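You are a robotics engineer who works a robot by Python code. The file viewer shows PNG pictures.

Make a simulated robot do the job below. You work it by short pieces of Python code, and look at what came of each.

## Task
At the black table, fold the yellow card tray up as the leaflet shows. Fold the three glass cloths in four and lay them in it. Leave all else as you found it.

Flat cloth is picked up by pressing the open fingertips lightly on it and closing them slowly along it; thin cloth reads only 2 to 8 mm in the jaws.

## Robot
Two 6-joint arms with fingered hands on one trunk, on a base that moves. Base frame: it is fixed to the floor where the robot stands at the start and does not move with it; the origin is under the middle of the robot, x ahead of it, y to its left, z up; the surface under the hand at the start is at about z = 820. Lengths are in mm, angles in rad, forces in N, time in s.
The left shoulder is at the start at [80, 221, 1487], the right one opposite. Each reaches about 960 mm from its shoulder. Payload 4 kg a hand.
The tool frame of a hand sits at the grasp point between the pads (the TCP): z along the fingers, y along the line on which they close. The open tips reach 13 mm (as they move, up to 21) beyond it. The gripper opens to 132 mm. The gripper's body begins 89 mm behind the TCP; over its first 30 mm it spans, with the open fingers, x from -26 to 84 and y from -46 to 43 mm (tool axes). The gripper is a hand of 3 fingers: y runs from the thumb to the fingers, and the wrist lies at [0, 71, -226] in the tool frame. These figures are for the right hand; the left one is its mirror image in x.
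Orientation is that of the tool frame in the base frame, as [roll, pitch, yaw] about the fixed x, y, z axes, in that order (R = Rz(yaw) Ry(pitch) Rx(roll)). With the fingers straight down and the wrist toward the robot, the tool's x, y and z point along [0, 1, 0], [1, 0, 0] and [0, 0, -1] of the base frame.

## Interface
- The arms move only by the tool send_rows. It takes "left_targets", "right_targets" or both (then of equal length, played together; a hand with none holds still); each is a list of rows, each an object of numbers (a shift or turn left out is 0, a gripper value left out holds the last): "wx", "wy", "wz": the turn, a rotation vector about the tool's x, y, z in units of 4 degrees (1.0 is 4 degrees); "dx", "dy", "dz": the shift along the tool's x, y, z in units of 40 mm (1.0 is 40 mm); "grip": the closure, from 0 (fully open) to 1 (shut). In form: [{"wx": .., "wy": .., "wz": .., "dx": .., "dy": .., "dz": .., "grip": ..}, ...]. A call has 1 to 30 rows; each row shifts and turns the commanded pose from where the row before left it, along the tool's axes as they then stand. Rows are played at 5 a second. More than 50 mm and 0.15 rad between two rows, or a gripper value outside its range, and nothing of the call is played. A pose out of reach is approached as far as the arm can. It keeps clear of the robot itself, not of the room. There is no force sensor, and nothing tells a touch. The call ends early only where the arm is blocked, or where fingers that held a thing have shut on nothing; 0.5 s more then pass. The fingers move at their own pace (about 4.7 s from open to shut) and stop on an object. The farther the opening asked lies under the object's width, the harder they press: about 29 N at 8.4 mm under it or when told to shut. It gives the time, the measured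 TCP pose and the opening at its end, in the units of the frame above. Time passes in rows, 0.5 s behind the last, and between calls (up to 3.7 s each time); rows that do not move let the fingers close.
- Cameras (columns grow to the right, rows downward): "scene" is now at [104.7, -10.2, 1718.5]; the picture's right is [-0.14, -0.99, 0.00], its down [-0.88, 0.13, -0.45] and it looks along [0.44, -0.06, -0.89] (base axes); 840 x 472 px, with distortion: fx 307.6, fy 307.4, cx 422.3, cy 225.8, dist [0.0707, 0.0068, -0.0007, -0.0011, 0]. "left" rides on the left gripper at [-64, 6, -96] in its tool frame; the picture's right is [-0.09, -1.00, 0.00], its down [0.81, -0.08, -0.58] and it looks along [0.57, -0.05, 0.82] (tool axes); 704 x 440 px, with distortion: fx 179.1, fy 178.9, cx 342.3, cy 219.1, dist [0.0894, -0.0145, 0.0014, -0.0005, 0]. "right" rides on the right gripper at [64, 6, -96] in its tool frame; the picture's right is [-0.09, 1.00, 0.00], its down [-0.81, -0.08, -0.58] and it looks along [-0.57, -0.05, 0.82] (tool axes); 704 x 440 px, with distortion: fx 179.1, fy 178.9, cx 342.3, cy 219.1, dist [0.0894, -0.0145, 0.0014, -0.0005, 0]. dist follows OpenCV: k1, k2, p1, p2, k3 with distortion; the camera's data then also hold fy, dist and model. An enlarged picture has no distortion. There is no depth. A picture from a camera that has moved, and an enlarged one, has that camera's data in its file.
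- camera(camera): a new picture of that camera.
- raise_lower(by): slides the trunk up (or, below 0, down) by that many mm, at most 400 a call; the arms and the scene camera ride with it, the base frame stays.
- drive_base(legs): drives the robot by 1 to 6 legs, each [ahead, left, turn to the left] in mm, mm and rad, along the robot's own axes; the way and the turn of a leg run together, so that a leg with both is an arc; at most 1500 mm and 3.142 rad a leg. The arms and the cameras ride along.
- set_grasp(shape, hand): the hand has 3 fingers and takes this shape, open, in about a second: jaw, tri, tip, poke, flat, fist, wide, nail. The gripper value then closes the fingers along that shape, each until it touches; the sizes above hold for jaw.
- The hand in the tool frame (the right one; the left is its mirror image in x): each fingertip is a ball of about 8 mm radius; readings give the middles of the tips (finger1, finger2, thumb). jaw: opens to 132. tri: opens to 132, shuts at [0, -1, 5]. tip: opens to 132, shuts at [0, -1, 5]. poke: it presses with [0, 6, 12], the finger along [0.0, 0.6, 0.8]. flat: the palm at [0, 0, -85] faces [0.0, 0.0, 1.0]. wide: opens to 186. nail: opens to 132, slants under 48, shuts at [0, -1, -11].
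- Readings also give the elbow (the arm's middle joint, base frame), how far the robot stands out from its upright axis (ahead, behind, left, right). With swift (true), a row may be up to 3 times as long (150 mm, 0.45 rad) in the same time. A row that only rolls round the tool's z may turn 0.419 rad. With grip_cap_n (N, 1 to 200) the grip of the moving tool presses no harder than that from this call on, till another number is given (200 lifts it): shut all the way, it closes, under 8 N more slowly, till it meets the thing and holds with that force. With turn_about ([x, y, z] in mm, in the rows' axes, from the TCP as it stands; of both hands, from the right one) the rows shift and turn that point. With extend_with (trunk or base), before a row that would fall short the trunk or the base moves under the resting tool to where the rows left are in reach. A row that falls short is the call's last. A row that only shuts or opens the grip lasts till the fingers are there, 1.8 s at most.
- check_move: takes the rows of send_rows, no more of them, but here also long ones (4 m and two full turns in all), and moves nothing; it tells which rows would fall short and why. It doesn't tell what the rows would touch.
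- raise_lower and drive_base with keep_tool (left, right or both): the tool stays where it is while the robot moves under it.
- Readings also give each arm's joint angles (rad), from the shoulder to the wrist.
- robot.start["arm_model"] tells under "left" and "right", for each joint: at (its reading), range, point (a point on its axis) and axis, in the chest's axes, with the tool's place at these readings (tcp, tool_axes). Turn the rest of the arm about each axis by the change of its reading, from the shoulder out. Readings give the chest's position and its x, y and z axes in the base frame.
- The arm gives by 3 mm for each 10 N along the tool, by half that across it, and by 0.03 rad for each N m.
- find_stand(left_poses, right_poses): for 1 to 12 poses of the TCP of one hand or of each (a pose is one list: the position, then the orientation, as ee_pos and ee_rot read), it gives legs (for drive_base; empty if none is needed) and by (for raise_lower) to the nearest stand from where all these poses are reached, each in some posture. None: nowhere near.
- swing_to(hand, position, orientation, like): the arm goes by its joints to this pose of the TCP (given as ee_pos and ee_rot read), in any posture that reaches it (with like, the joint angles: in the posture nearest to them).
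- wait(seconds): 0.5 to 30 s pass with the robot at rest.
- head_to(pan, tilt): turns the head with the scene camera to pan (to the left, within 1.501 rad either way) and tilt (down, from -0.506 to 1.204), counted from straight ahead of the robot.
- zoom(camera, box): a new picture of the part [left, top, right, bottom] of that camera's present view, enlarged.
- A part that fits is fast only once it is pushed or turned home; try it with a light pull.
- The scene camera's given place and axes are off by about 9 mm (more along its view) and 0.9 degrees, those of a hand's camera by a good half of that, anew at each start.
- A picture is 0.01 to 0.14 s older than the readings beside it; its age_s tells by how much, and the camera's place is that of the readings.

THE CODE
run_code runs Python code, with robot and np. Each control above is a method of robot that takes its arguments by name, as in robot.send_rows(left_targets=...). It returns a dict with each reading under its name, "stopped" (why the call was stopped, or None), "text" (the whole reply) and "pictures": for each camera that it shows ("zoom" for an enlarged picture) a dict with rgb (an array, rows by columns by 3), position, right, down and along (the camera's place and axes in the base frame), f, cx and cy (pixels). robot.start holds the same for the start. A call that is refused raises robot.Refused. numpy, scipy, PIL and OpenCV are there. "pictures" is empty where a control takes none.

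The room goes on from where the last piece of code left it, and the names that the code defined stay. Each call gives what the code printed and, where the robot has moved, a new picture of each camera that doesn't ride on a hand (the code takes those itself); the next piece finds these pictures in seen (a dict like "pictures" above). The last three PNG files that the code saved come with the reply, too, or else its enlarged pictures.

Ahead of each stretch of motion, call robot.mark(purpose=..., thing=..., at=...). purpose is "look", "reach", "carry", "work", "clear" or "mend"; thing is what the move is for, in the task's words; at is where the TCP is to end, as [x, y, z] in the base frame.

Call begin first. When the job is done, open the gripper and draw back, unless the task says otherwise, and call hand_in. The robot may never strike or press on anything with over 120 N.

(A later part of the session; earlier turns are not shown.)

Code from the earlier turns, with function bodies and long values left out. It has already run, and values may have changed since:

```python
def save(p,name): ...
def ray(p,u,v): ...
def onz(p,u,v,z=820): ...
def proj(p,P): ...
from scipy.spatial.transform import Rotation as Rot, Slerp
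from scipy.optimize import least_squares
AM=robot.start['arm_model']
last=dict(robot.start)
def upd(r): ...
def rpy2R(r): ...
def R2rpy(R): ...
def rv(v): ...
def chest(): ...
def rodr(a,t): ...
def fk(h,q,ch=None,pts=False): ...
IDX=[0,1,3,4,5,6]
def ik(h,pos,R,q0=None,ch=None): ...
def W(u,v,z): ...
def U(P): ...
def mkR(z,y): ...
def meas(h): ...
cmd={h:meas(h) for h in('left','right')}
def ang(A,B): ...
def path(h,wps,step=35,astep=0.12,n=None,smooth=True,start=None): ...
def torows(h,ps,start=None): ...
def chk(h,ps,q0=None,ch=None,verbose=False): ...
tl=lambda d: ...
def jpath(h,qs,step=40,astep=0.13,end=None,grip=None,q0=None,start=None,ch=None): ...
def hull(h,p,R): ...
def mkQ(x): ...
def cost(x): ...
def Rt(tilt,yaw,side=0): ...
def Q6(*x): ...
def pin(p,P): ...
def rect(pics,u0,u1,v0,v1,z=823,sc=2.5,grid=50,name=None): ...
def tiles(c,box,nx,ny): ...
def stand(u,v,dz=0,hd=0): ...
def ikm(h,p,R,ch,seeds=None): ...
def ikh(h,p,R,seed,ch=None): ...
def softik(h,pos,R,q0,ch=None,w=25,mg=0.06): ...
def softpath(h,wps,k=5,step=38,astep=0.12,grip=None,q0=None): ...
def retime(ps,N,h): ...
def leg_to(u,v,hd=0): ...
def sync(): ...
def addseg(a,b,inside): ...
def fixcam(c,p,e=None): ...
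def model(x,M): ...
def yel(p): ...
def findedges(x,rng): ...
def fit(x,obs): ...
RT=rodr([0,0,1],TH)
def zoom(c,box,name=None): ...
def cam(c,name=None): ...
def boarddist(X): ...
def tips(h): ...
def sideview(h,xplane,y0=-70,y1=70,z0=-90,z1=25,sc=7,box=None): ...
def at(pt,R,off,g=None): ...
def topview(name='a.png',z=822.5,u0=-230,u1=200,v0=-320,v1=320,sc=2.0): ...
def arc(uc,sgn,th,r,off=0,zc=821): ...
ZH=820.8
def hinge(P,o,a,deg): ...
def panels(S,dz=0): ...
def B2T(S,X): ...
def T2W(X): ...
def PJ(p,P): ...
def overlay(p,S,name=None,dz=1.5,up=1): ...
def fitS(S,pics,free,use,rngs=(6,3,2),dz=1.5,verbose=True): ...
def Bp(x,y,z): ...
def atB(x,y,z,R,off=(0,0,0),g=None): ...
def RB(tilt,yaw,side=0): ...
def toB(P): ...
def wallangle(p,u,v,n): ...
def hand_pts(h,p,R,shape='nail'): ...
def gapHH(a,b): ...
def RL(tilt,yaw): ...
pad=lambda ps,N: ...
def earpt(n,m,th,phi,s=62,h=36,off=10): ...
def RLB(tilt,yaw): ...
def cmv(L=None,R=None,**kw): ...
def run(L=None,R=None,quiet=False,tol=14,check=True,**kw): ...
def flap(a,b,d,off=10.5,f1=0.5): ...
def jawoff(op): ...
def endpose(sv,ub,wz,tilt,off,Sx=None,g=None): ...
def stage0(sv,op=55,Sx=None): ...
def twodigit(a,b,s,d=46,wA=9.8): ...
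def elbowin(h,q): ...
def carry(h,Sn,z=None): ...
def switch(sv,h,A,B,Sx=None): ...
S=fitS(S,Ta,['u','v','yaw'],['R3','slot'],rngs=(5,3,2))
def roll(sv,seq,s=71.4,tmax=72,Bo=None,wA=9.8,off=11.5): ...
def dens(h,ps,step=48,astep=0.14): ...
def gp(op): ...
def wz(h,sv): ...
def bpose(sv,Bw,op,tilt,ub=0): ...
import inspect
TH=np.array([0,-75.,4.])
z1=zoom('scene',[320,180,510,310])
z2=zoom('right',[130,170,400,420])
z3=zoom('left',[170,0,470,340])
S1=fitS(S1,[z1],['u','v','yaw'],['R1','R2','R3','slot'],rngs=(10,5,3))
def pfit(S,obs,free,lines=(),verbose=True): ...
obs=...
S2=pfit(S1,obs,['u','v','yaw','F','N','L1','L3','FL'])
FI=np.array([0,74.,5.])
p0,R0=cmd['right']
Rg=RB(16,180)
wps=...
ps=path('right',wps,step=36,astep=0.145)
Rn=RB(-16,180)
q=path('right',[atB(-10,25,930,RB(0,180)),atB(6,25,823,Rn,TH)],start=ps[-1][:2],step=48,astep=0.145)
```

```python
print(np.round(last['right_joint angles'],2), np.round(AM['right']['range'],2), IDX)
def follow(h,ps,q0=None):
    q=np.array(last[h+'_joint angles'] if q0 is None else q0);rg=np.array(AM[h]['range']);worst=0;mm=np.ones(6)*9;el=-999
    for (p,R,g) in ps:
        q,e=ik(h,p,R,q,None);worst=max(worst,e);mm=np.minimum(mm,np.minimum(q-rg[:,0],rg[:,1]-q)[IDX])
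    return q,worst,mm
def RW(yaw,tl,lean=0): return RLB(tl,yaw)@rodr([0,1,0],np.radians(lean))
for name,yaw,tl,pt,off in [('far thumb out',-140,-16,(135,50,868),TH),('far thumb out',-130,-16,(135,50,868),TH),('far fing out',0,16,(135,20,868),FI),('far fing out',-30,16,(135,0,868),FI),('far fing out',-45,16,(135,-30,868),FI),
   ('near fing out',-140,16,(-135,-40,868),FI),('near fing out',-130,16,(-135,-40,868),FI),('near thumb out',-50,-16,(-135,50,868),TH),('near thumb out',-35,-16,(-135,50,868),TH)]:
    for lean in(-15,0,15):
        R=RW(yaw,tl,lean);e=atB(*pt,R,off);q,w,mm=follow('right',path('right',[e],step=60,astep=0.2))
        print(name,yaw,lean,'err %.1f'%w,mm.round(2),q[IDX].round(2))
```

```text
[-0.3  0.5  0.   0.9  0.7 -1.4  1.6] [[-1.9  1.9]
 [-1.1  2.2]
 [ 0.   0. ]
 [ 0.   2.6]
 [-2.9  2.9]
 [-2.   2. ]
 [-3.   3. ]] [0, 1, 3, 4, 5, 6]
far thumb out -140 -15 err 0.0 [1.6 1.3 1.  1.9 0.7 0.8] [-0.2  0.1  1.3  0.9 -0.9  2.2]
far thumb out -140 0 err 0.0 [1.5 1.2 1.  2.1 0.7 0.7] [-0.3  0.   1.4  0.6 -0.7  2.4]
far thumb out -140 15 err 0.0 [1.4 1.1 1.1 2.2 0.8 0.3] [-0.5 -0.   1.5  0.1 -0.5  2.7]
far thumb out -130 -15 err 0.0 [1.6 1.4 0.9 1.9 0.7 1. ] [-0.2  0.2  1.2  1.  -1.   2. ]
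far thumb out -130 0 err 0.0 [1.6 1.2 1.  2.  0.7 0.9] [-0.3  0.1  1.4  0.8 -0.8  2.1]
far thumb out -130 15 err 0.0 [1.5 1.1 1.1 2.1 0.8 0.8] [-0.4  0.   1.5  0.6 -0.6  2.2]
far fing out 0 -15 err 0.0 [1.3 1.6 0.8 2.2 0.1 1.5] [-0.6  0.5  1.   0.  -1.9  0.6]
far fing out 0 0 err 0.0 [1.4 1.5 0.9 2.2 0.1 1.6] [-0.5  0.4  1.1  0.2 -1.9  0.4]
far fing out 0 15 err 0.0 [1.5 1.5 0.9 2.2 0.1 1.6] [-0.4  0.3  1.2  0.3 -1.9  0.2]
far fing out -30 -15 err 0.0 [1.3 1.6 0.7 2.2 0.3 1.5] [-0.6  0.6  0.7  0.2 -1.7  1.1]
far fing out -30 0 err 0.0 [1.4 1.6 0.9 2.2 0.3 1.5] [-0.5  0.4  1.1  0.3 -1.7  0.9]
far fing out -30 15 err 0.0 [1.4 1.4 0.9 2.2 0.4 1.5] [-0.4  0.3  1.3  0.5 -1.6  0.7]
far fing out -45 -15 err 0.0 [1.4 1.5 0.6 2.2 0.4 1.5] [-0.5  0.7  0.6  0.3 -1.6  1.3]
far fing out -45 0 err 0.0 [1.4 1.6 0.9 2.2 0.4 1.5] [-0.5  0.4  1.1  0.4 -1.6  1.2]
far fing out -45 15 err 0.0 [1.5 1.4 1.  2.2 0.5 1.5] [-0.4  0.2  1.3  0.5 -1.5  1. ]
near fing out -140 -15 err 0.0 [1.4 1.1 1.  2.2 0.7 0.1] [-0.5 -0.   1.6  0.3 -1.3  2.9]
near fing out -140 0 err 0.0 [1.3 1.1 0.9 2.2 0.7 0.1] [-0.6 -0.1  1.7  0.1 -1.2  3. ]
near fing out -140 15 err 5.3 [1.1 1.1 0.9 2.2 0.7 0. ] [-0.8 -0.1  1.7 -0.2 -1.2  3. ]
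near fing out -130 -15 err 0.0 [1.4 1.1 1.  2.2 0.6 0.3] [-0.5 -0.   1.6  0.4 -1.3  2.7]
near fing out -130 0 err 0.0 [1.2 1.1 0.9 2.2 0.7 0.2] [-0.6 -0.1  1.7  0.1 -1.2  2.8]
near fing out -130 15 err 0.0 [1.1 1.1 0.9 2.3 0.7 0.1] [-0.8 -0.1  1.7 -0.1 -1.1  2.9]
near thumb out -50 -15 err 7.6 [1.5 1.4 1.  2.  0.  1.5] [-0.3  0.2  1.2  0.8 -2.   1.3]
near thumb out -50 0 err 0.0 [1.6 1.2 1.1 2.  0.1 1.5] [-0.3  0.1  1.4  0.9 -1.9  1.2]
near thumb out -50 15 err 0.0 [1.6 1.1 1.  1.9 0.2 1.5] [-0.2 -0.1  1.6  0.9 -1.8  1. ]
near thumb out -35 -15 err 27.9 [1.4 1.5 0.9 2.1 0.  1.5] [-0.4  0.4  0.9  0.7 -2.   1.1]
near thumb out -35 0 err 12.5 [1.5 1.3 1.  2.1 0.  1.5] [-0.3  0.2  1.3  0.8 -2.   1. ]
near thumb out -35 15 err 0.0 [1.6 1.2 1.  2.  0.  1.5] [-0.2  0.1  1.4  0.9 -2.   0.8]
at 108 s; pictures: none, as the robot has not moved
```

```python
def twopt(Pf,Pt,lean=0):
    """finger balls' middle at Pf, thumb ball at Pt (blank u,v, world z)"""
    a=W(*Bp(*Pf));b=W(*Bp(*Pt));d=np.linalg.norm(a-b);y=(a-b)/d;op=min(d-16.4,132)
    z=np.array([0,0,-1.]);z=z-y*(z@y);z/=np.linalg.norm(z);R=np.stack([np.cross(y,z),y,z],1)@rodr([0,1,0],np.radians(lean))
    return (a-R@jawoff(op)[1],R,gp(op))
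Pf=(26,-7,823.)
e0=twopt(Pf,(133,85,869));print(e0[2])
e1=twopt((26,-7,850),(136,85,893))
wps=[atB(136,40,886,RB(0,-90)),atB(122,38,905,RB(0,-108)),(e1[0]+[0,0,22],RW(-132,-10)),e1[:2],e0[:2]]
ps=path('right',wps,step=30,astep=0.145)
for p,R,g in ps: print(toB(U(p+R@TH))[0].round(0), toB(U(p+R@np.array([-12,74,5.])))[0].round(0), toB(U(p+R@np.array([12,74,5.])))[0].round(0))
print(cmv(None,ps))
print(wz('left',1), min(gapHH(hand_pts('right',p,R,'jaw'),hand_pts('left',*meas('left'),'jaw')) for p,R,g in ps))
print(flap(86,38,45,off=9.5))
print(toB(U(cmd['left'][0])), np.degrees(Rot.from_matrix(RL(49,-90+3.6).T@cmd['left'][1]).as_rotvec()))
```

```text
0.0
[138. 115. 884.] [122. -34. 883.] [146. -34. 883.]
[143. 114. 895.] [108. -32. 894.] [132. -35. 894.]
[145. 110. 901.] [ 91. -29. 900.] [114. -36. 900.]
[143. 106. 904.] [ 72. -25. 897.] [ 94. -35. 897.]
[134. 102. 906.] [ 49. -20. 891.] [ 70. -32. 892.]
[128.  97. 907.] [ 29. -13. 885.] [ 48. -28. 885.]
[131.  91. 906.] [ 21.  -6. 875.] [ 38. -22. 876.]
[135.  85. 895.] [ 18.   2. 852.] [ 34. -17. 852.]
[133.  85. 870.] [ 18.   2. 823.] [ 34. -16. 823.]
(True, 'every row is in reach')
[[  0.5 -36.   80.5]
 [ 25.6 -38.   80.7]
 [ 14.6  18.9  18.1]] 28.317878870394104
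[-14.4 111.8]
[[ 13.4 141.1 872.5]] [ 0.  0. -0.]
at 108 s; pictures: scene
```

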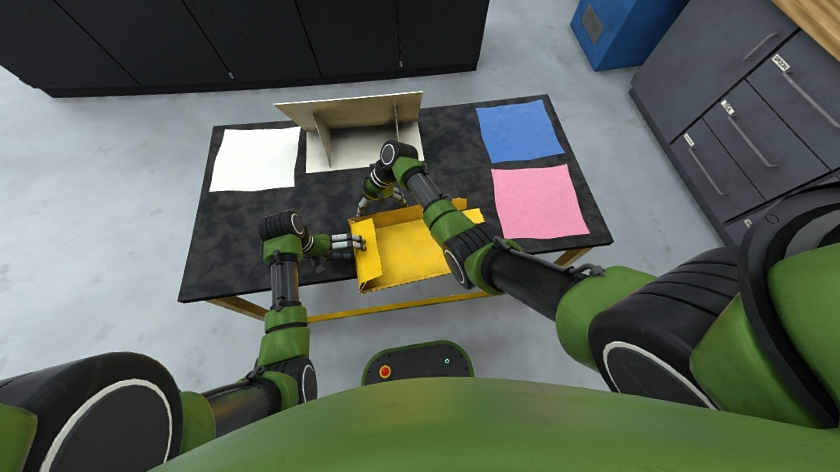

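```python
pl=path('left',[bpose(1,(-26,98),70,49,7),bpose(1,(-12,113),70,49,0)],n=4)
pl=[(cmd['left'][0],cmd['left'][1],None)]*5+[(p,R,None) for p,R,g in pl]
pull=[twopt((26,-7,822.5),(u,85,z)) for u,z in[(125,869),(118,869.5),(111,870)]]
print([round(132*(1-g),1) for p,R,g in pull])
robot.mark(purpose='work',thing='far long wall of the yellow card tray',at=list(map(float,pull[-1][0])))
run(L=pl,R=ps+pull+[pull[-1]])
print(wz('left',1)); print(toB(tips('right')))
z1=zoom('scene',[320,180,510,310],'a.png')
pL=cam('left','b.png'); pR=cam('right','c.png')
```

```text
[np.float64(126.5), np.float64(121.9), np.float64(117.6)]
left t 112.3 at [-126.6  159.1  904.9] err [-0.3  1.1  0. ] ang 0.002 w 68.4
right t 112.3 at [-42.5  36.7 860.4] err [4.8 2.2 9.7] ang 0.011 w 121.9
stopped in row 13 (right hand): the held thing left the tool; the commanded pose is now the measured one
time_s: 112.3
left_ee_pos: [424.3, 134.5, 904.9]
left_ee_rot: [2.288, 0.0, -0.183]
left_gripper_width: 68.4
left_shape: jaw
left_fingertips: [[-12.3, 41.5, 5.6], [12.9, 41.7, 5.3], [0.0, -43.0, 3.9]]
left_joint angles: [0.168, -0.066, 0.0, 1.737, 0.155, -1.681, -1.632]
left_elbow: [103.0, 291.0, 1111.0]
right_ee_pos: [471.6, -6.3, 860.4]
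right_ee_rot: [-2.789, 0.0, -0.934]
right_gripper_width: 121.9
right_shape: jaw
right_fingertips: [[11.8, 70.7, 5.5], [-11.8, 70.7, 5.4], [0.0, -68.2, 4.7]]
right_joint angles: [-0.375, 0.023, 0.0, 1.468, 0.794, -0.667, 2.183]
right_elbow: [18.0, -128.0, 1114.0]
left joints allow a turn about the tool's z of: [1.222, -0.524]
right joints allow a turn about the tool's z of: [0.349, -5.585]
trunk travel left (down, up): [-740.0, 100.0]
robot x, y, heading: [-43.7, 100.5, -0.268]
stands out: [580.0, 290.0, 330.0, 310.0]
chest position: [-44.1, 102.5, 1487.4]
chest axes: [[0.9633, -0.2683, -0.0007], [0.2683, 0.9633, -0.0011], [0.001, 0.0009, 1.0]]
head pan, tilt: [-0.143, 1.103]
stopped in row 13 (right hand): the held thing left the tool; the commanded pose is now the measured one
Traceback (most recent call last):
  File "code74", line 6, in <module>
    run(L=pl,R=ps+pull+[pull[-1]])
    ~~~^^^^^^^^^^^^^^^^^^^^^^^^^^^
  File "code51", line 31, in run
    raise RuntimeError('call ended off its aim')
RuntimeError: call ended off its aim
at 112 s; pictures: scene
```

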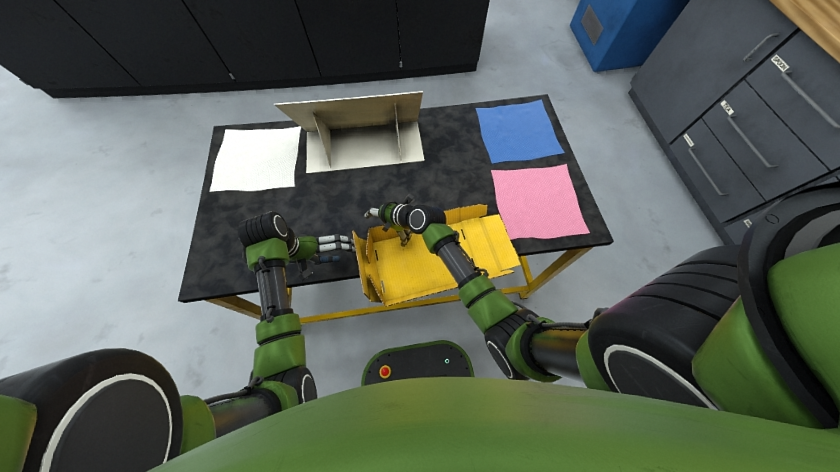

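```python
sync()
print(tips('left')); print(tips('right'))
z1=zoom('scene',[325,180,545,320],'a.png')
pL=cam('left','b.png'); pR=cam('right','c.png')
```

```text
[[-135.9  126.6  932.5]
 [-110.8  129.1  932.8]
 [-129.   184.4  869.9]]
[[-72.4 -21.5 830.8]
 [-91.2  -7.2 830.9]
 [ -2.5  88.7 879.5]]
at 113 s; pictures: a.png, b.png, c.png
```

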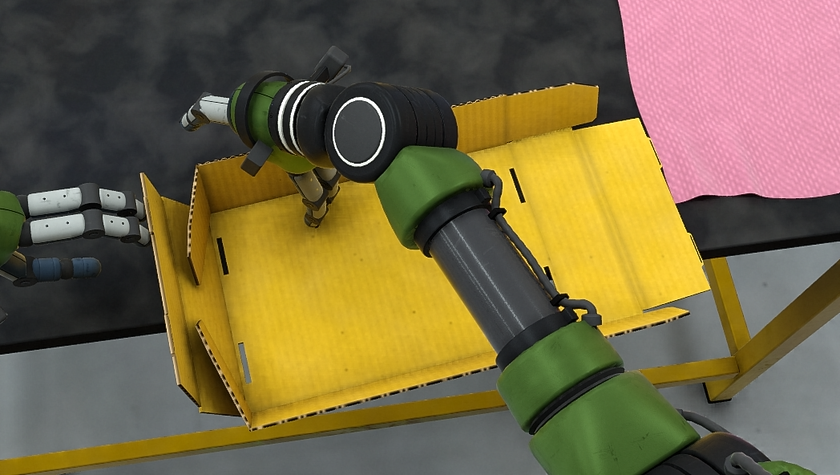

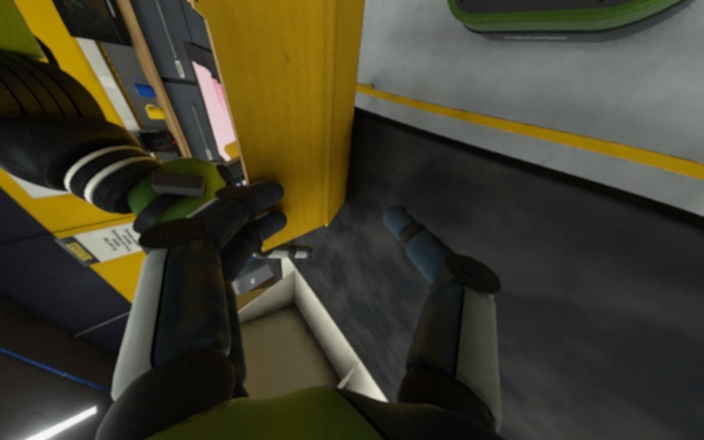

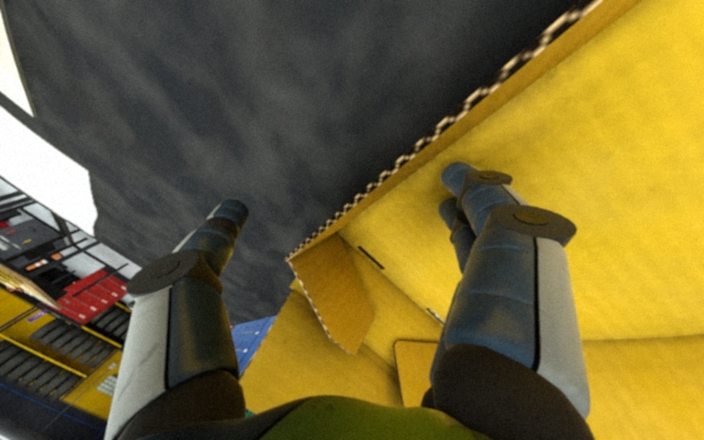

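```python
obs=[(z1,'F',1,0,(196,165)),(z1,'N',1,0,(252,429)),(z1,'R3',1,1.5,(641,118)),(z1,'R3',10,1.5,(710,290)),(z1,'FR',3,1.5,(598,86)),(z1,'L3',1,-1.5,(141,173)),(z1,'L3',10,-1.5,(180,387)),
 (z1,'FL',3,0,(195,283)),(z1,'NL',2,0,(207,349)),(pR,'F',1,0,(287,260)),(pR,'FL',3,0,(353,354))]
S1=dict(S,u=-160,v=-35,yaw=10,L1=60,L2=15,L3=15,FL=75,NL=70)
S2=pfit(S1,obs,['u','v','yaw','F','N','L1','L3','FL','NL'])
S3=fitS(S2,[z1],['u','v','yaw'],['R1','R2','R3','slot'],rngs=(4,3,2))
overlay(z1,S3,'a.png'); overlay(pR,S3,'b.png',up=1.5); overlay(pL,S3,'c.png')
```

```text
{'u': -150.8, 'v': -73.4, 'yaw': 6.6, 'F': 69.5, 'N': 68.0, 'L1': 56.9, 'L3': 17.0, 'FL': 79.0, 'NL': 72.2}
[  0.5   0.4  -1.3  -1.6  -2.6  -0.    0.8  -1.4   0.9   2.7   0.4   0.6
  -0.6  -1.8  -1.9 -22.8   0.7   4.1  -0.7   0.8   2.1   0.7]
fit n 61 med 0.49 {'u': -149.9, 'v': -72.6, 'yaw': 6.4}
at 113 s; pictures: a.png, b.png, c.png
```

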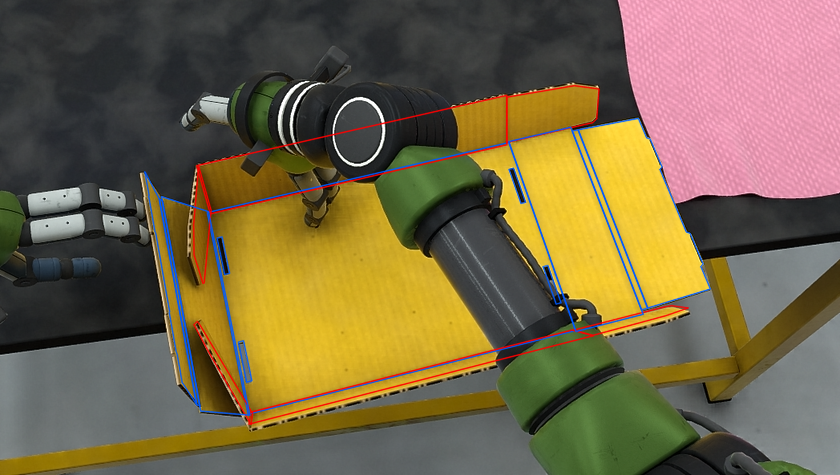

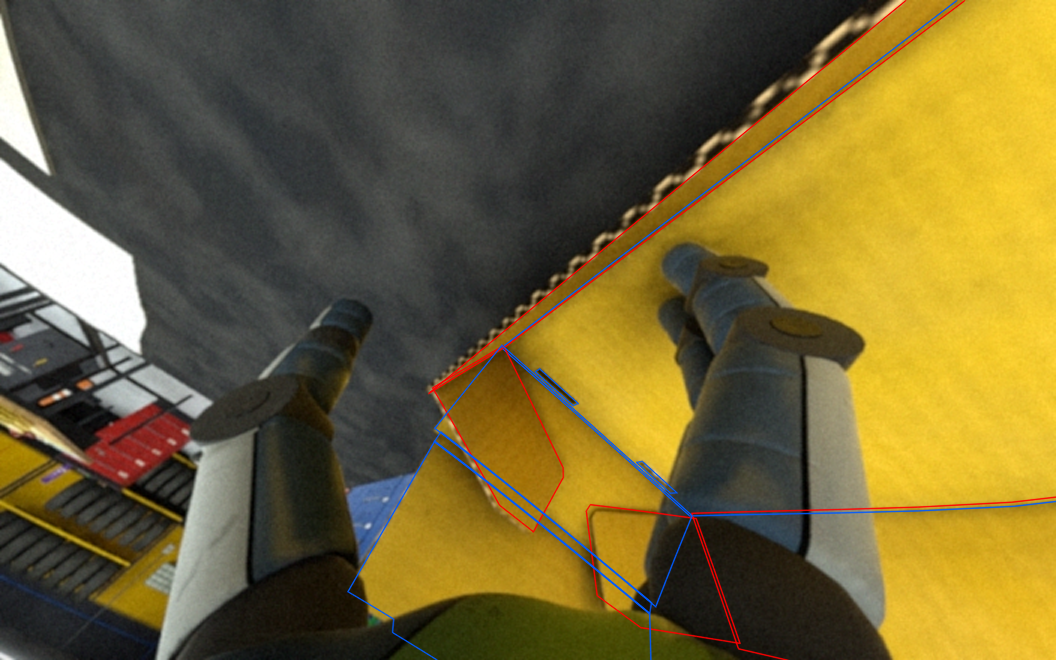

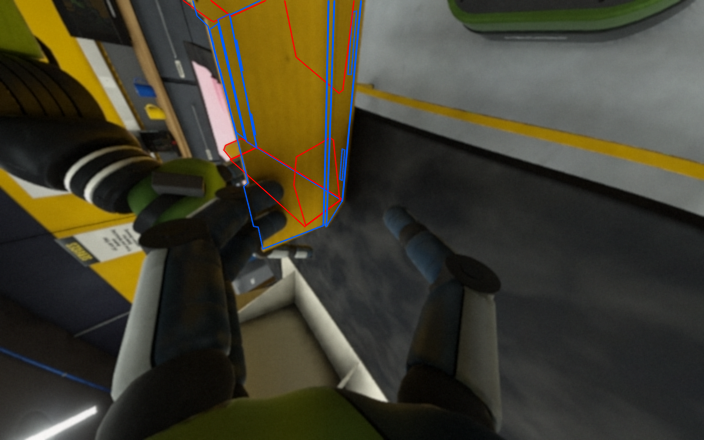

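```python
S.update(S3); S['NL']=72
def intool(h,p,px,xpl):
    o,d=ray(p,*px);P,R=meas(h);o=R.T@(o-P);d=R.T@d;return (o+d*(xpl-o[0])/d[0]).round(0)
print('left op68 thumb disc',intool('left',pL,(472,272),-11),'dist joint',intool('left',pL,(408,232),-8),'tip',intool('left',pL,(397,217),0))
print('left op68 fing disc',intool('left',pL,(172,234),-23),intool('left',pL,(236,193),-20))
print('right op122 thumb disc',intool('right',pR,(165,272),11),intool('right',pR,(222,228),8),'fing',intool('right',pR,(533,220),23),intool('right',pR,(488,177),20))
print(toB(tips('right')))
def twopt(Pf,Pt,lean=0,Sx=None):
    Sx=Sx or S
    a=W(*B2T(Sx,[Pf[0],Pf[1],Pf[2]-ZH])[0]);b=W(*B2T(Sx,[Pt[0],Pt[1],Pt[2]-ZH])[0]);d=np.linalg.norm(a-b);y=(a-b)/d;op=min(d-16.4,132)
    z=np.array([0,0,-1.]);z=z-y*(z@y);z/=np.linalg.norm(z);R=np.stack([np.cross(y,z),y,z],1)@rodr([0,1,0],np.radians(lean))
    return (a-R@jawoff(op)[1],R,gp(op))
def E(u,w,z,sv=1): return (u,sv*(148+w),ZH+z)
Sn=dict(S,u=-88,v=-12)
for lean in(-20,-35,-45):
  seq=[(E(-5,70,105),E(-138,25,55)),(E(-5,20,112),E(-135,-15,50)),(E(-5,5,112),E(-110,-20,48)),(E(-5,-20,95),E(-110,-20,48)),(E(-5,-35,78),E(-110,-20,48))]
  es=[twopt(a,b,lean,Sn) for a,b in seq]
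  ps=path('left',es,step=60,astep=0.2)
  q,w,mm=follow('left',ps);print(lean,'err %.1f'%w,mm.round(2),q[IDX].round(2),(RT.T@es[-1][1]).round(2).T.tolist())
```

```text
left op68 thumb disc [-11. -59. -49.] dist joint [ -8. -42. -21.] tip [  0. -45.   6.]
left op68 fing disc [-23.  53. -52.] [-20.  51. -15.]
right op122 thumb disc [ 11. -59. -49.] [  8. -56. -19.] fing [ 23.  62. -52.] [ 20.  74. -16.]
[[ 82.7  42.1 830.8]
 [ 65.7  58.5 830.9]
 [164.6 143.9 879.5]]
-20 err 13.7 [1.7 0.8 0.6 2.5 0.  1.5] [-0.1 -0.1  1.8  0.3 -2.   0. ] [[0.12, 0.94, -0.33], [0.96, -0.03, 0.27], [0.25, -0.35, -0.9]]
-35 err 16.1 [1.6 0.8 0.6 2.3 0.  1.5] [ 0.  -0.1  1.7  0.5 -2.  -0.2] [[0.18, 0.81, -0.55], [0.96, -0.03, 0.27], [0.21, -0.58, -0.79]]
-45 err 20.4 [1.5 0.8 0.7 2.2 0.  1.5] [ 0.1 -0.1  1.6  0.6 -2.  -0.4] [[0.21, 0.7, -0.68], [0.96, -0.03, 0.27], [0.17, -0.71, -0.68]]
at 113 s; pictures: none, as the robot has not moved
```

```python
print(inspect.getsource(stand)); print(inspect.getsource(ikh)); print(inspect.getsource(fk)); print(Q6)
def follow(h,ps,q0=None,dz=0,du=0):
    q=np.array(last[h+'_joint angles'] if q0 is None else q0);rg=np.array(AM[h]['range']);worst=0;mm=np.ones(6)*9
    sh=W(du,0,dz)-W(0,0,0)
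    for (p,R,g) in ps:
        q,e=ik(h,p-sh,R,q,None);worst=max(worst,e);mm=np.minimum(mm,np.minimum(q-rg[:,0],rg[:,1]-q)[IDX])
    return q,worst,mm
for tu in(-88,-60):
 Sn=dict(S,u=tu,v=-12)
 for dz in(0,90):
  for lean in(-10,-30):
   for zt in(45,35):
    seq=[(E(-5,70,105),E(-138,25,55)),(E(-5,20,112),E(-135,-15,zt)),(E(-5,5,112),E(-110,-16,zt)),(E(-5,-20,95),E(-110,-16,zt)),(E(-5,-35,78),E(-110,-16,zt))]
    es=[twopt(a,b,lean,Sn) for a,b in seq]
    q,w,mm=follow('left',es,dz=dz);print(tu,dz,lean,zt,'err %.1f'%w,mm.round(2),q[IDX].round(2))
```

```text
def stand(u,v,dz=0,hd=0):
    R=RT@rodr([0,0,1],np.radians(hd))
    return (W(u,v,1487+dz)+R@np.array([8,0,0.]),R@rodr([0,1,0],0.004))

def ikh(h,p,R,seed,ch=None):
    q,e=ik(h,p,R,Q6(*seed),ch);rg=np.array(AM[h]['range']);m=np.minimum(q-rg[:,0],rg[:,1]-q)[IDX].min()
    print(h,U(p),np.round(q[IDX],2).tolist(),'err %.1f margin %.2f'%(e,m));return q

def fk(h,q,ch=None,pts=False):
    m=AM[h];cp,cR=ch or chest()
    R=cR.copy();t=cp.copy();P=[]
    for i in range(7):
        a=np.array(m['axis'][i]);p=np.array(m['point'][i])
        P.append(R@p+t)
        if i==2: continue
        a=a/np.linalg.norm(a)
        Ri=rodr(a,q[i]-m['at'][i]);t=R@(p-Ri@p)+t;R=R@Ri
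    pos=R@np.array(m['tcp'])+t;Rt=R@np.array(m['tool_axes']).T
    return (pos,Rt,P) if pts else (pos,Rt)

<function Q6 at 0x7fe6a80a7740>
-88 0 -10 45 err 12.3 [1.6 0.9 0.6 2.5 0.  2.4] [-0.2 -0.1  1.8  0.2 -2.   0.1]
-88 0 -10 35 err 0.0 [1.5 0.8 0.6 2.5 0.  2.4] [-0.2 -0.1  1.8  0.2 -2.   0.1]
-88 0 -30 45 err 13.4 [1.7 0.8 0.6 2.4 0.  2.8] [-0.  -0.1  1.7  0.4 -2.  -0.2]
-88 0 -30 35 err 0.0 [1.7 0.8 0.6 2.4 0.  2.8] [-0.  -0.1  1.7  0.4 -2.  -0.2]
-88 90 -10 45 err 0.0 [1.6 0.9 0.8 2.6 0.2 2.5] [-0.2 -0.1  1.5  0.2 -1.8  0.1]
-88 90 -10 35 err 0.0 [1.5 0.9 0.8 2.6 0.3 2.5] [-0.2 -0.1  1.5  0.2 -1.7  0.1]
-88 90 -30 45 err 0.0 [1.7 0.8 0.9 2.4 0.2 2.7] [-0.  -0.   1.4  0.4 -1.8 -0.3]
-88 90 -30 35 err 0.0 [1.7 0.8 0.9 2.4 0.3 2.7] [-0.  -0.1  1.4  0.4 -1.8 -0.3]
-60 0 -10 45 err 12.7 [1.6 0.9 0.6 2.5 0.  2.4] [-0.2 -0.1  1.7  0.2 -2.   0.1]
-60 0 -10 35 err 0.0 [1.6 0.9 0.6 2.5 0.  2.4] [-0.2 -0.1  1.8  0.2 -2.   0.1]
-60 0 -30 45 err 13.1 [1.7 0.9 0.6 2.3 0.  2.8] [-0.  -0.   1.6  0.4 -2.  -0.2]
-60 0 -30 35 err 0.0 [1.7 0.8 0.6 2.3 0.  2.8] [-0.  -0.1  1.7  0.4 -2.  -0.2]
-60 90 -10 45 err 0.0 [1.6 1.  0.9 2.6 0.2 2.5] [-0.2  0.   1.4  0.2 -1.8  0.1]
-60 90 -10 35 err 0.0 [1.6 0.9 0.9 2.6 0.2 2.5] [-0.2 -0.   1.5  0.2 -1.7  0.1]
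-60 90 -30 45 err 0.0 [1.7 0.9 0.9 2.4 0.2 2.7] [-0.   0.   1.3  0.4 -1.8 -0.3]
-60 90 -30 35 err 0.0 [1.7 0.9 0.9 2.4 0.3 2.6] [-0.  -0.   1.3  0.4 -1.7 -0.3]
at 113 s; pictures: none, as the robot has not moved
```

```python
robot.mark(purpose='mend',thing='yellow card tray',at=list(map(float,meas('right')[0])))
r=upd(robot.raise_lower(by=90,keep_tool='both')); sync()
print(r['stopped'],tips('right'),tips('left'),last['chest position'])
Sn=dict(S,u=-88,v=-14)
tR=tips('right');f0=tR[:2].mean(0);print(f0)
Rv=RL(-3,-130)
dd=np.array([Sn['u']-S['u'],Sn['v']-S['v'],0])
a0=at((f0[0],f0[1],836),RL(-11,-129),FI,0.0)
a1=at((f0[0],f0[1],834),Rv,FI,0.0)
a2=at((f0[0],f0[1],826.3),Rv,FI,0.0)
a3=at((f0[0]+dd[0]*1.05,f0[1]+dd[1]*1.05,826.3),Rv,FI,0.0)
pr=dens('right',[a0,a1])+[a2]
pr+=path('right',[a3],n=5,start=a2[:2])
eL=twopt(E(-10,72,103),E(-140,30,56),-12,Sn)
pl=path('left',[(cmd['left'][0]+W(0,45,0)-W(0,0,0),RL(42,-75),eL[2]),eL],astep=0.145)
print(len(pr),len(pl),132*(1-eL[2]))
for p,R,g in pl: print(U(p+R@TH).round(0),U(p+R@FI).round(0))
print(cmv(pl,pr))
```

```text
None [[-72.9 -23.3 831.7]
 [-92.3  -9.4 830.9]
 [ -3.7  85.4 874.2]] [[-137.3  125.7  933.2]
 [-112.2  128.2  933.6]
 [-130.3  183.4  870.6]] [-46.8, 101.6, 1577.6]
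[-82.6 -16.3 831.3]
9 13 128.07491131680962
[-139.  247.  851.] [-116.  141.  953.]
[-147.  253.  853.] [-107.  148.  951.]
[-156.  250.  854.] [-98. 152. 950.]
[-165.  245.  855.] [-90. 156. 948.]
[-174.  239.  857.] [-83. 161. 946.]
[-182.  232.  859.] [-78. 167. 944.]
[-191.  223.  861.] [-76. 174. 942.]
[-199.  213.  864.] [-75. 180. 939.]
[-208.  202.  866.] [-78. 187. 936.]
[-217.  190.  869.] [-83. 192. 933.]
[-227.  176.  872.] [-92. 198. 930.]
[-238.  162.  874.] [-104.  202.  927.]
[-249.  146.  877.] [-121.  204.  925.]
(False, 'right hand would fall short: row 8, 9 (row 8: the arm is stretched; short by 13.0 mm and 0.0 rad; the last pose is in reach with the trunk moved by -150.0 mm; with extend_with the robot looks for a place from which the rows are in reach)')
at 115 s; pictures: scene
```

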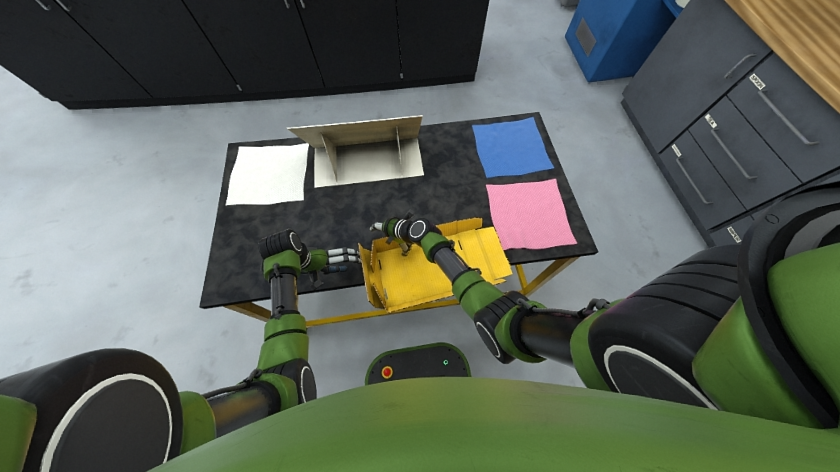

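```python
Sn=dict(S,u=-101,v=-42)
dd=np.array([Sn['u']-S['u'],Sn['v']-S['v'],0])
Rv=RL(-4,-130)
a1=at((f0[0],f0[1],834),Rv,FI,0.0);a2=at((f0[0],f0[1],826.3),Rv,FI,0.0)
a3=at((f0[0]+dd[0]*1.05,f0[1]+dd[1]*1.05,826.3),Rv,FI,0.0)
pr=dens('right',[a0,a1])+[a2,a2]
pr+=path('right',[a3],n=6,start=a2[:2])
eL=twopt(E(-10,70,103),E(-140,32,56),-12,Sn)
pl=path('left',[(cmd['left'][0]+W(0,25,0)-W(0,0,0),RL(42,-72),eL[2]),eL],astep=0.145)
ok,t=cmv(pl,pr);print(ok,t,len(pl),len(pr))
if ok:
    robot.mark(purpose='mend',thing='yellow card tray',at=list(map(float,a3[0])))
    run(L=pl,R=pr)
    print(tips('right'),tips('left'))
    z1=zoom('scene',[325,190,535,325],'a.png');pL=cam('left','b.png'); pR=cam('right','c.png')
```

```text
True every row is in reach 13 10
left t 118.4 at [-198.1  147.7  905. ] err [ 1.1 -0.2 -0.1] ang 0.004 w 125.4
right t 118.4 at [ 15.1  73.  841.8] err [-0.9  0.9  5.4] ang 0.007 w 131.6
[[-20.   12.8 829.4]
 [-39.   27.7 828.9]
 [ 64.3 131.5 843.3]] [[-130.2  162.5  926.2]
 [-138.1  184.4  922.3]
 [-259.9  120.6  877.8]]
at 118 s; pictures: scene, a.png, b.png, c.png
```

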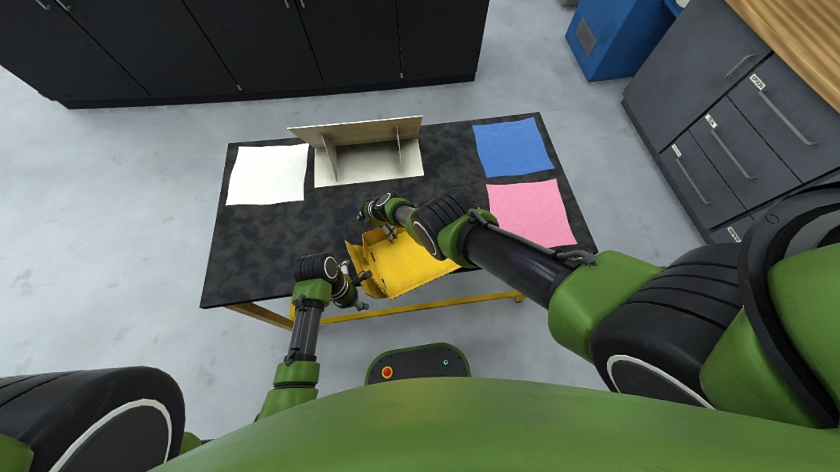

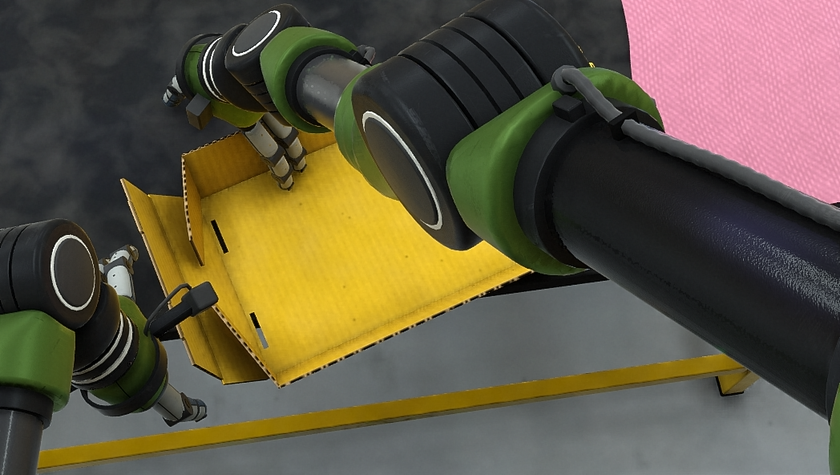

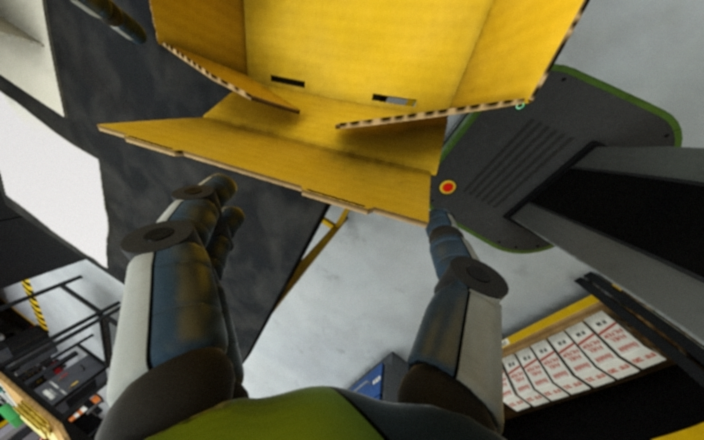

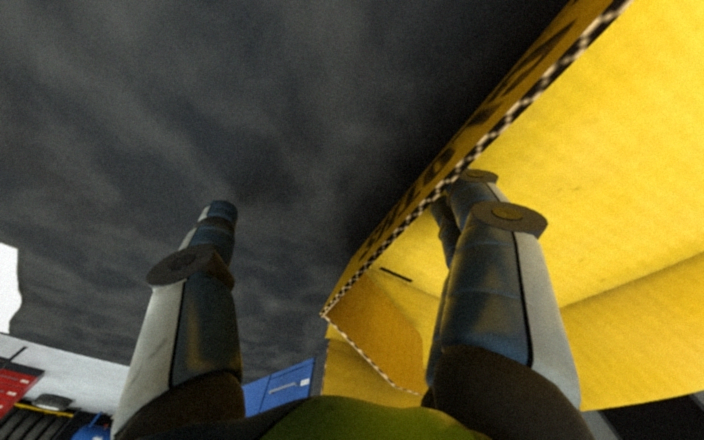

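```python
obs=[(z1,'F',1,0,(183,154)),(z1,'N',1,0,(279,387)),(z1,'L3',1,-1.5,(121,179)),(z1,'FL',3,0,(200,264)),(z1,'slot11',3,1.5,(211,220)),(z1,'slot-11',3,1.5,(264,349)),
 (pR,'F',1,0,(322,315)),(pL,'L3',1,0,(99,126)),(pL,'L3',10,0,(428,223)),(pL,'F',1,0,(160,43)),(pL,'N',1,0,(530,100)),(pL,'NL',3,0,(337,126)),(pL,'FL',3,0,(268,103))]
S1=dict(S,u=-95,v=-45,yaw=17)
S2=pfit(S1,obs,['u','v','yaw','F','N','L1','L3','FL','NL'])
S3=fitS(S2,[z1,pL],['u','v','yaw'],['slot'],rngs=(4,3,2))
overlay(z1,S2,'a.png'); overlay(pR,S2,'b.png',up=1.5); overlay(pL,S2,'c.png',up=1.5)
```

```text
{'u': -90.6, 'v': -54.2, 'yaw': 17.1, 'F': 75.0, 'N': 65.9, 'L1': 50.7, 'L3': 15.2, 'FL': 76.8, 'NL': 73.6}
[ -0.5   5.2  -0.4  -0.3  -0.5   0.1  -4.9 -13.8  12.2  32.2 -14.2 -33.9
   2.8   5.4  -0.1  -0.   -0.5  -0.7   0.6  -0.5  -0.3  -0.2   2.2  -0.1
   0.   -0.8]
fit n 27 med 0.14 {'u': -89.9, 'v': -53.9, 'yaw': 16.9}
at 118 s; pictures: a.png, b.png, c.png
```

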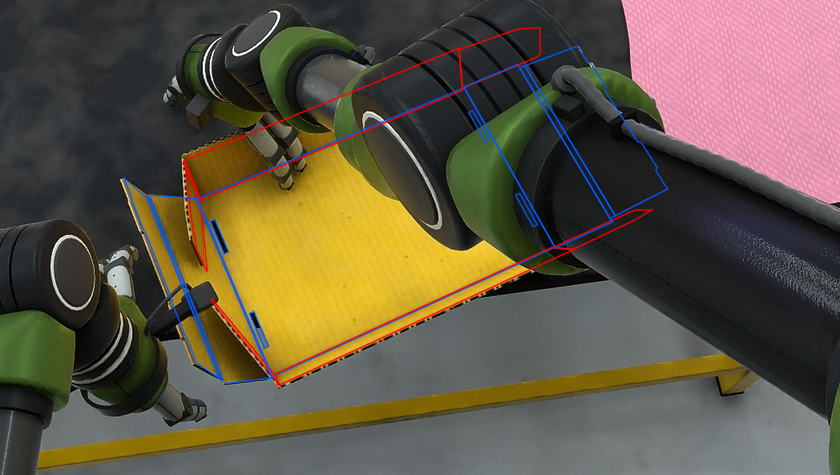

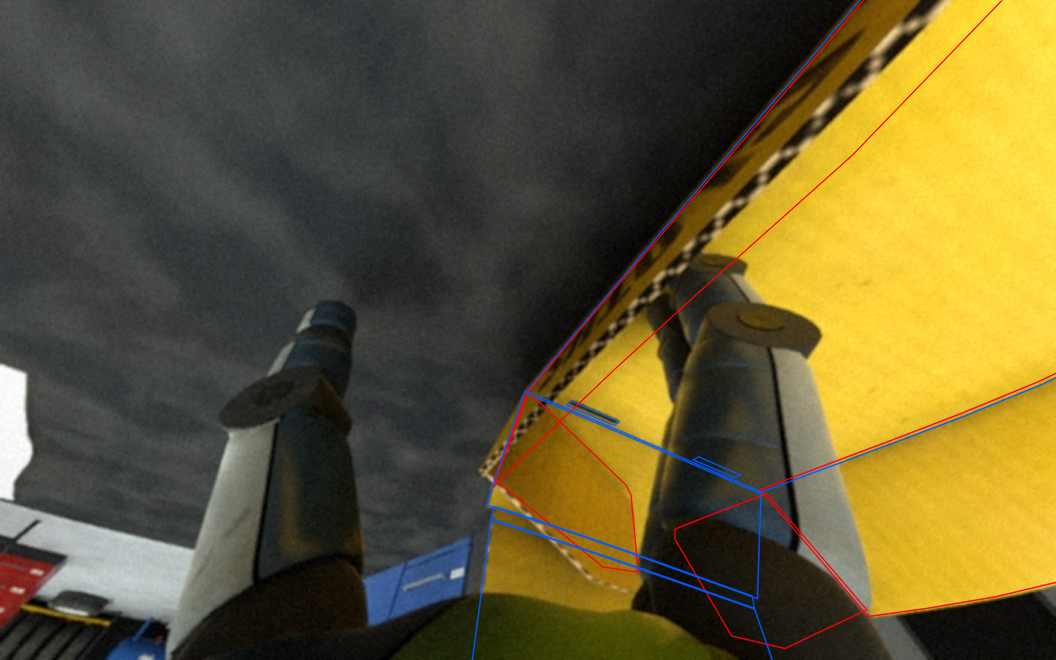

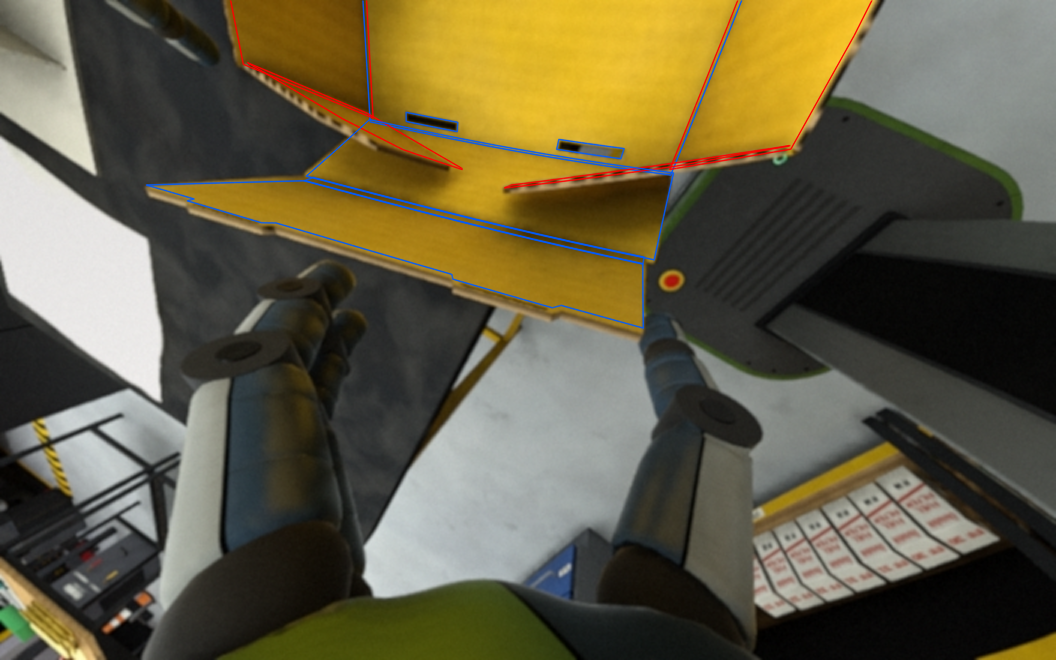

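```python
S.update(S3); S['F']=68
def digits(e):
    p,R,g=e;op=132*(1-g);a,b=jawoff(op);out={}
    t=np.linspace(0,1,12)[:,None]
    out['T']=(toB(U(p+(a*(1-t)+np.array([0,-59,-49.])*t)@R.T)),8+3*t[:,0])
    for n,x in(('F1',-12),('F2',12)):
        out[n]=(toB(U(p+((b+[x,0,0])*(1-t)+np.array([x,58,-50.])*t)@R.T)),8+3*t[:,0])
    return out
def wallang(e,su,d='T'):
    P,r=digits(e)[d]
    for th in np.arange(60,110,0.25):
        c,s=np.cos(np.radians(th)),np.sin(np.radians(th))
        x=su*P[:,0]-97;z=P[:,2]-ZH;h=x*c+z*s;n=x*s-z*c
        dh=np.maximum(h-62.8,0);dv=np.maximum(np.abs(P[:,1])-145.5,0)
        dist=np.sqrt(dh**2+dv**2+np.maximum(n-1.5,0)**2)
        if (dist>=r).all(): return th
    return 110
def rgrip(u,vt=50,zt=40,Pf=(50,-8,822.5),lean=0): return twopt(Pf,(u,vt,ZH+zt),lean)
for lean in(0,):
  for u in(138,130,122,116,112,110):
    e=rgrip(u,lean=lean);q,w,mm=follow('right',[e]);print(u,lean,'op %.0f'%(132*(1-e[2])),wallang(e,1),'err %.1f'%w,mm.round(2),q[IDX].round(2))
def lgrip(a,b,d,Pt,uf=-10,lean=-12,sv=1,off=9.5):
    """fingers touch the inner wall (outer angle a, ridge b) at d; thumb ball at Pt"""
    c=flap(a,b,d,off=off);n=np.array([np.cos(np.radians(a+b-90)),np.sin(np.radians(a+b-90))]);t=np.array([-n[1],n[0]]);m=c.copy()
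    for k in range(6):
        e=twopt(E(uf,m[0],m[1],sv),Pt,lean);D=digits(e)
        bl=np.array([[sv*D[f][0][0,1]-148,D[f][0][0,2]-ZH] for f in('F1','F2')]);cl=(bl-c)@n
        wgt=np.exp(-cl/2.0);wgt/=wgt.sum()
        m=m-n*cl.min()-t*((wgt@bl-c)@t)
    return e
for a,b,d,Pt in[(52,30,44,E(-140,22,54)),(70,32,46,E(-138,-8,50)),(78,34,46,E(-128,-18,46)),(84,36,46,E(-114,-18,46)),(90,45,46,E(-112,-18,46)),(90,65,45,E(-112,-18,46)),(90,88,44,E(-112,-18,46))]:
    e=lgrip(a,b,d,Pt);q,w,mm=follow('left',[e]);D=digits(e)
    print(a,b,'op %.0f'%(132*(1-e[2])),wallang(e,-1),'err %.1f'%w,mm.round(2),D['F1'][0][0].round(0),D['F2'][0][0].round(0),'gap %.0f'%gapHH(hand_pts('right',*rgrip(112)[:2],'jaw'),hand_pts('left',e[0],e[1],'jaw')))
```

```text
138 0 op 96 65.75 err 34.3 [1.7 1.5 0.  0.9 1.3 2.2] [-0.2  0.6  0.   1.9 -0.7  0.8]
130 0 op 90 73.5 err 33.1 [1.7 1.5 0.  1.  1.3 2.2] [-0.2  0.6  0.   1.9 -0.8  0.8]
122 0 op 84 81.0 err 31.1 [1.7 1.6 0.  1.  1.2 2.2] [-0.2  0.6  0.   1.9 -0.8  0.8]
116 0 op 79 86.25 err 28.8 [1.7 1.6 0.  1.  1.1 2.2] [-0.1  0.6  0.   1.8 -0.9  0.8]
112 0 op 77 89.75 err 27.0 [1.7 1.6 0.  1.1 1.1 2.2] [-0.1  0.6  0.   1.8 -0.9  0.8]
110 0 op 75 91.25 err 26.0 [1.7 1.6 0.  1.1 1.1 2.3] [-0.1  0.6  0.   1.8 -0.9  0.8]
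52 30 op 128 60.0 err 0.0 [1.6 0.8 0.8 2.4 0.4 2.2] [ -7. 205. 919.] [-13. 228. 914.] gap 140
70 32 op 131 60.0 err 0.0 [1.4 0.9 0.8 2.5 0.5 2.1] [ -7. 170. 933.] [-13. 193. 929.] gap 125
78 34 op 123 67.0 err 0.0 [1.3 0.9 0.8 2.6 0.6 2. ] [ -8. 152. 935.] [-12. 175. 931.] gap 114
84 36 op 108 80.75 err 0.0 [1.3 0.9 0.8 2.6 0.6 2.1] [ -9. 139. 934.] [-11. 162. 930.] gap 102
90 45 op 102 83.25 err 0.0 [1.4 0.9 0.9 2.6 0.6 2.3] [-11. 120. 929.] [ -9. 143. 925.] gap 81
90 65 op 97 83.25 err 0.0 [1.4 1.  0.9 2.6 0.4 2.5] [-12. 107. 918.] [ -8. 130. 913.] gap 68
90 88 op 98 83.25 err 0.0 [1.4 1.1 1.1 2.6 0.2 2.8] [-15.  81. 904.] [ -5. 103. 900.] gap 46
at 118 s; pictures: none, as the robot has not moved
```

```python
tR=toB(tips('right'));print(tR)
fb=tR[:2].mean(0)
p0,R0=cmd['right']
g0=rgrip(139)
up=twopt((fb[0]-4,fb[1]-8,842),(tR[2,0]-8,tR[2,1]-14,866));up=(up[0],up[1],g0[2])
mid=twopt((52,-3,842),(146,62,882))
pr=path('right',[up,(mid[0],mid[1],g0[2]),g0],step=22,astep=0.1)
pr=[(p,R,gp(max(96,132-9*(i+1)))) for i,(p,R,g) in enumerate(pr)]
for e in pr:
    D=digits(e);print(D['T'][0][0].round(0),D['F1'][0][0].round(0),D['F2'][0][0].round(0),wallang(e,1))
print(cmv(None,pr+[rgrip(125),rgrip(114)]))
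def tsolve(fn,target,lo,hi,su):
    for k in range(12):
        m=(lo+hi)/2
        if wallang(fn(m),su)<target: lo=m
        else: hi=m
    return hi
seqL=[(52,30,44,E(-142,26,54)),(62,31,45,E(-142,6,52)),(70,32,46,E(-138,-10,49))]
pl=[lgrip(*s) for s in seqL]
pl=path('left',[pl[0]],step=25)+pl[1:]
for e in pl:
    D=digits(e);print(D['T'][0][0].round(0),D['F1'][0][0].round(0),wallang(e,-1))
print(toB(tips('left')),cmv(dens('left',pl),None))
```

```text
[[ 86.2  43.5 829.4]
 [ 72.4  63.2 828.9]
 [201.3 132.6 843.3]]
[194. 121. 862.] [ 71.  58. 841.] [ 84.  38. 841.] 60.0
[183. 108. 870.] [ 69.  50. 844.] [ 82.  30. 844.] 60.0
[166.  89. 875.] [ 62.  35. 845.] [ 75.  15. 845.] 60.0
[150.  69. 879.] [ 54.  19. 845.] [ 67.  -1. 845.] 60.0
[142.  57. 880.] [ 47.   8. 842.] [ 61. -12. 842.] 60.0
[139.  50. 861.] [ 44.   2. 823.] [ 57. -18. 823.] 65.0
(False, 'right hand would fall short: row 1, 2, 3, 4, 5, 6 (row 1: joint 3 at its end (1 is at the shoulder); short by 17.0 mm and 0.052 rad; another posture of the arm reaches the last pose; with extend_with the robot looks for a place from which the rows are in reach)')
[-128.  195.  876.] [  9. 212. 923.] 60.0
[-142.  174.  875.] [ -7. 205. 919.] 60.0
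[-142.  154.  873.] [ -7. 186. 928.] 60.0
[-138.  138.  870.] [ -7. 170. 933.] 60.0
[[  24.2  218.8  926.2]
 [  23.1  241.9  922.3]
 [-112.   216.3  877.8]] (True, 'every row is in reach')
at 118 s; pictures: scene
```

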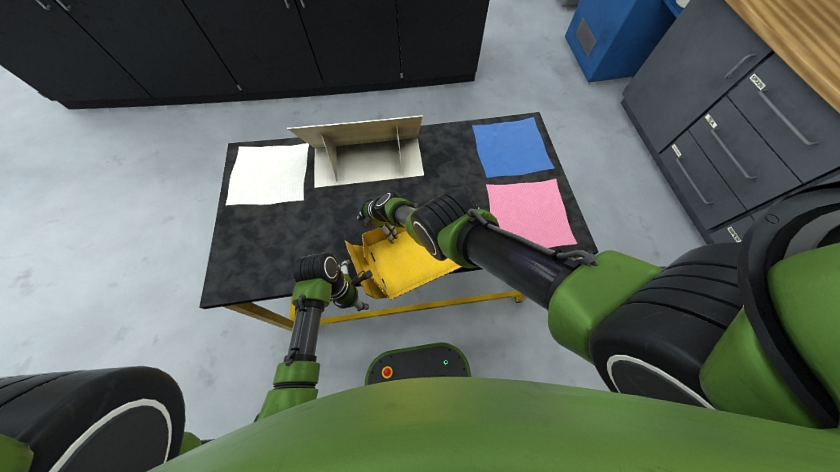

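```python
q=np.array(last['right_joint angles']);print(q,last['right_elbow'],last['chest position'])
for q3 in(0,0.1,0.2,0.3,0.4,0.5,0.6):
    qq=q.copy();qq[3]=q3;p,R,P=fk('right',qq,pts=True);print(q3,np.linalg.norm(P[5]-P[1]).round(1),np.linalg.norm(P[6]-P[0]).round(1))
for e in [cmd['right']+(0,)]+pr+[rgrip(114)]:
    ikh('right',e[0],e[1],(-0.3,0.3,0.9,0.7,-0.7,2.1))
```

```text
[-0.5  0.7  0.   0.1  1.3 -0.3  1.6] [245.0, -80.0, 1324.0] [-45.0, 101.8, 1578.0]
0 717.0 864.6
0.1 719.9 864.4
0.2 721.0 861.9
0.3 720.3 857.3
0.4 717.8 850.6
0.5 713.5 841.7
0.6 707.4 830.8
right [ 16.   72.1 836.4] [-0.46, 0.66, 0.21, 1.12, -0.31, 1.75] err 6.4 margin 0.18
right [ 14.6  65.5 856. ] [-0.44, 0.46, 0.63, 0.83, -0.42, 2.07] err 0.0 margin 0.59
right [ 11.3  53.2 861.6] [-0.41, 0.37, 0.77, 0.89, -0.45, 2.01] err 0.0 margin 0.74
right [  4.8  33.3 864.5] [-0.36, 0.29, 0.88, 0.98, -0.5, 1.91] err 0.0 margin 0.85
right [ -1.8  12.9 866.2] [-0.3, 0.23, 0.96, 1.08, -0.55, 1.79] err 0.0 margin 0.92
right [ -5.5  -0.6 865.6] [-0.27, 0.2, 0.99, 1.18, -0.58, 1.68] err 0.0 margin 0.95
right [ -7.   -8.  846.2] [-0.25, 0.22, 0.89, 1.31, -0.54, 1.54] err 0.0 margin 0.85
right [-18.8 -12.1 846. ] [-0.18, 0.22, 0.85, 1.43, -0.74, 1.31] err 0.0 margin 0.81
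at 118 s; pictures: none, as the robot has not moved
```

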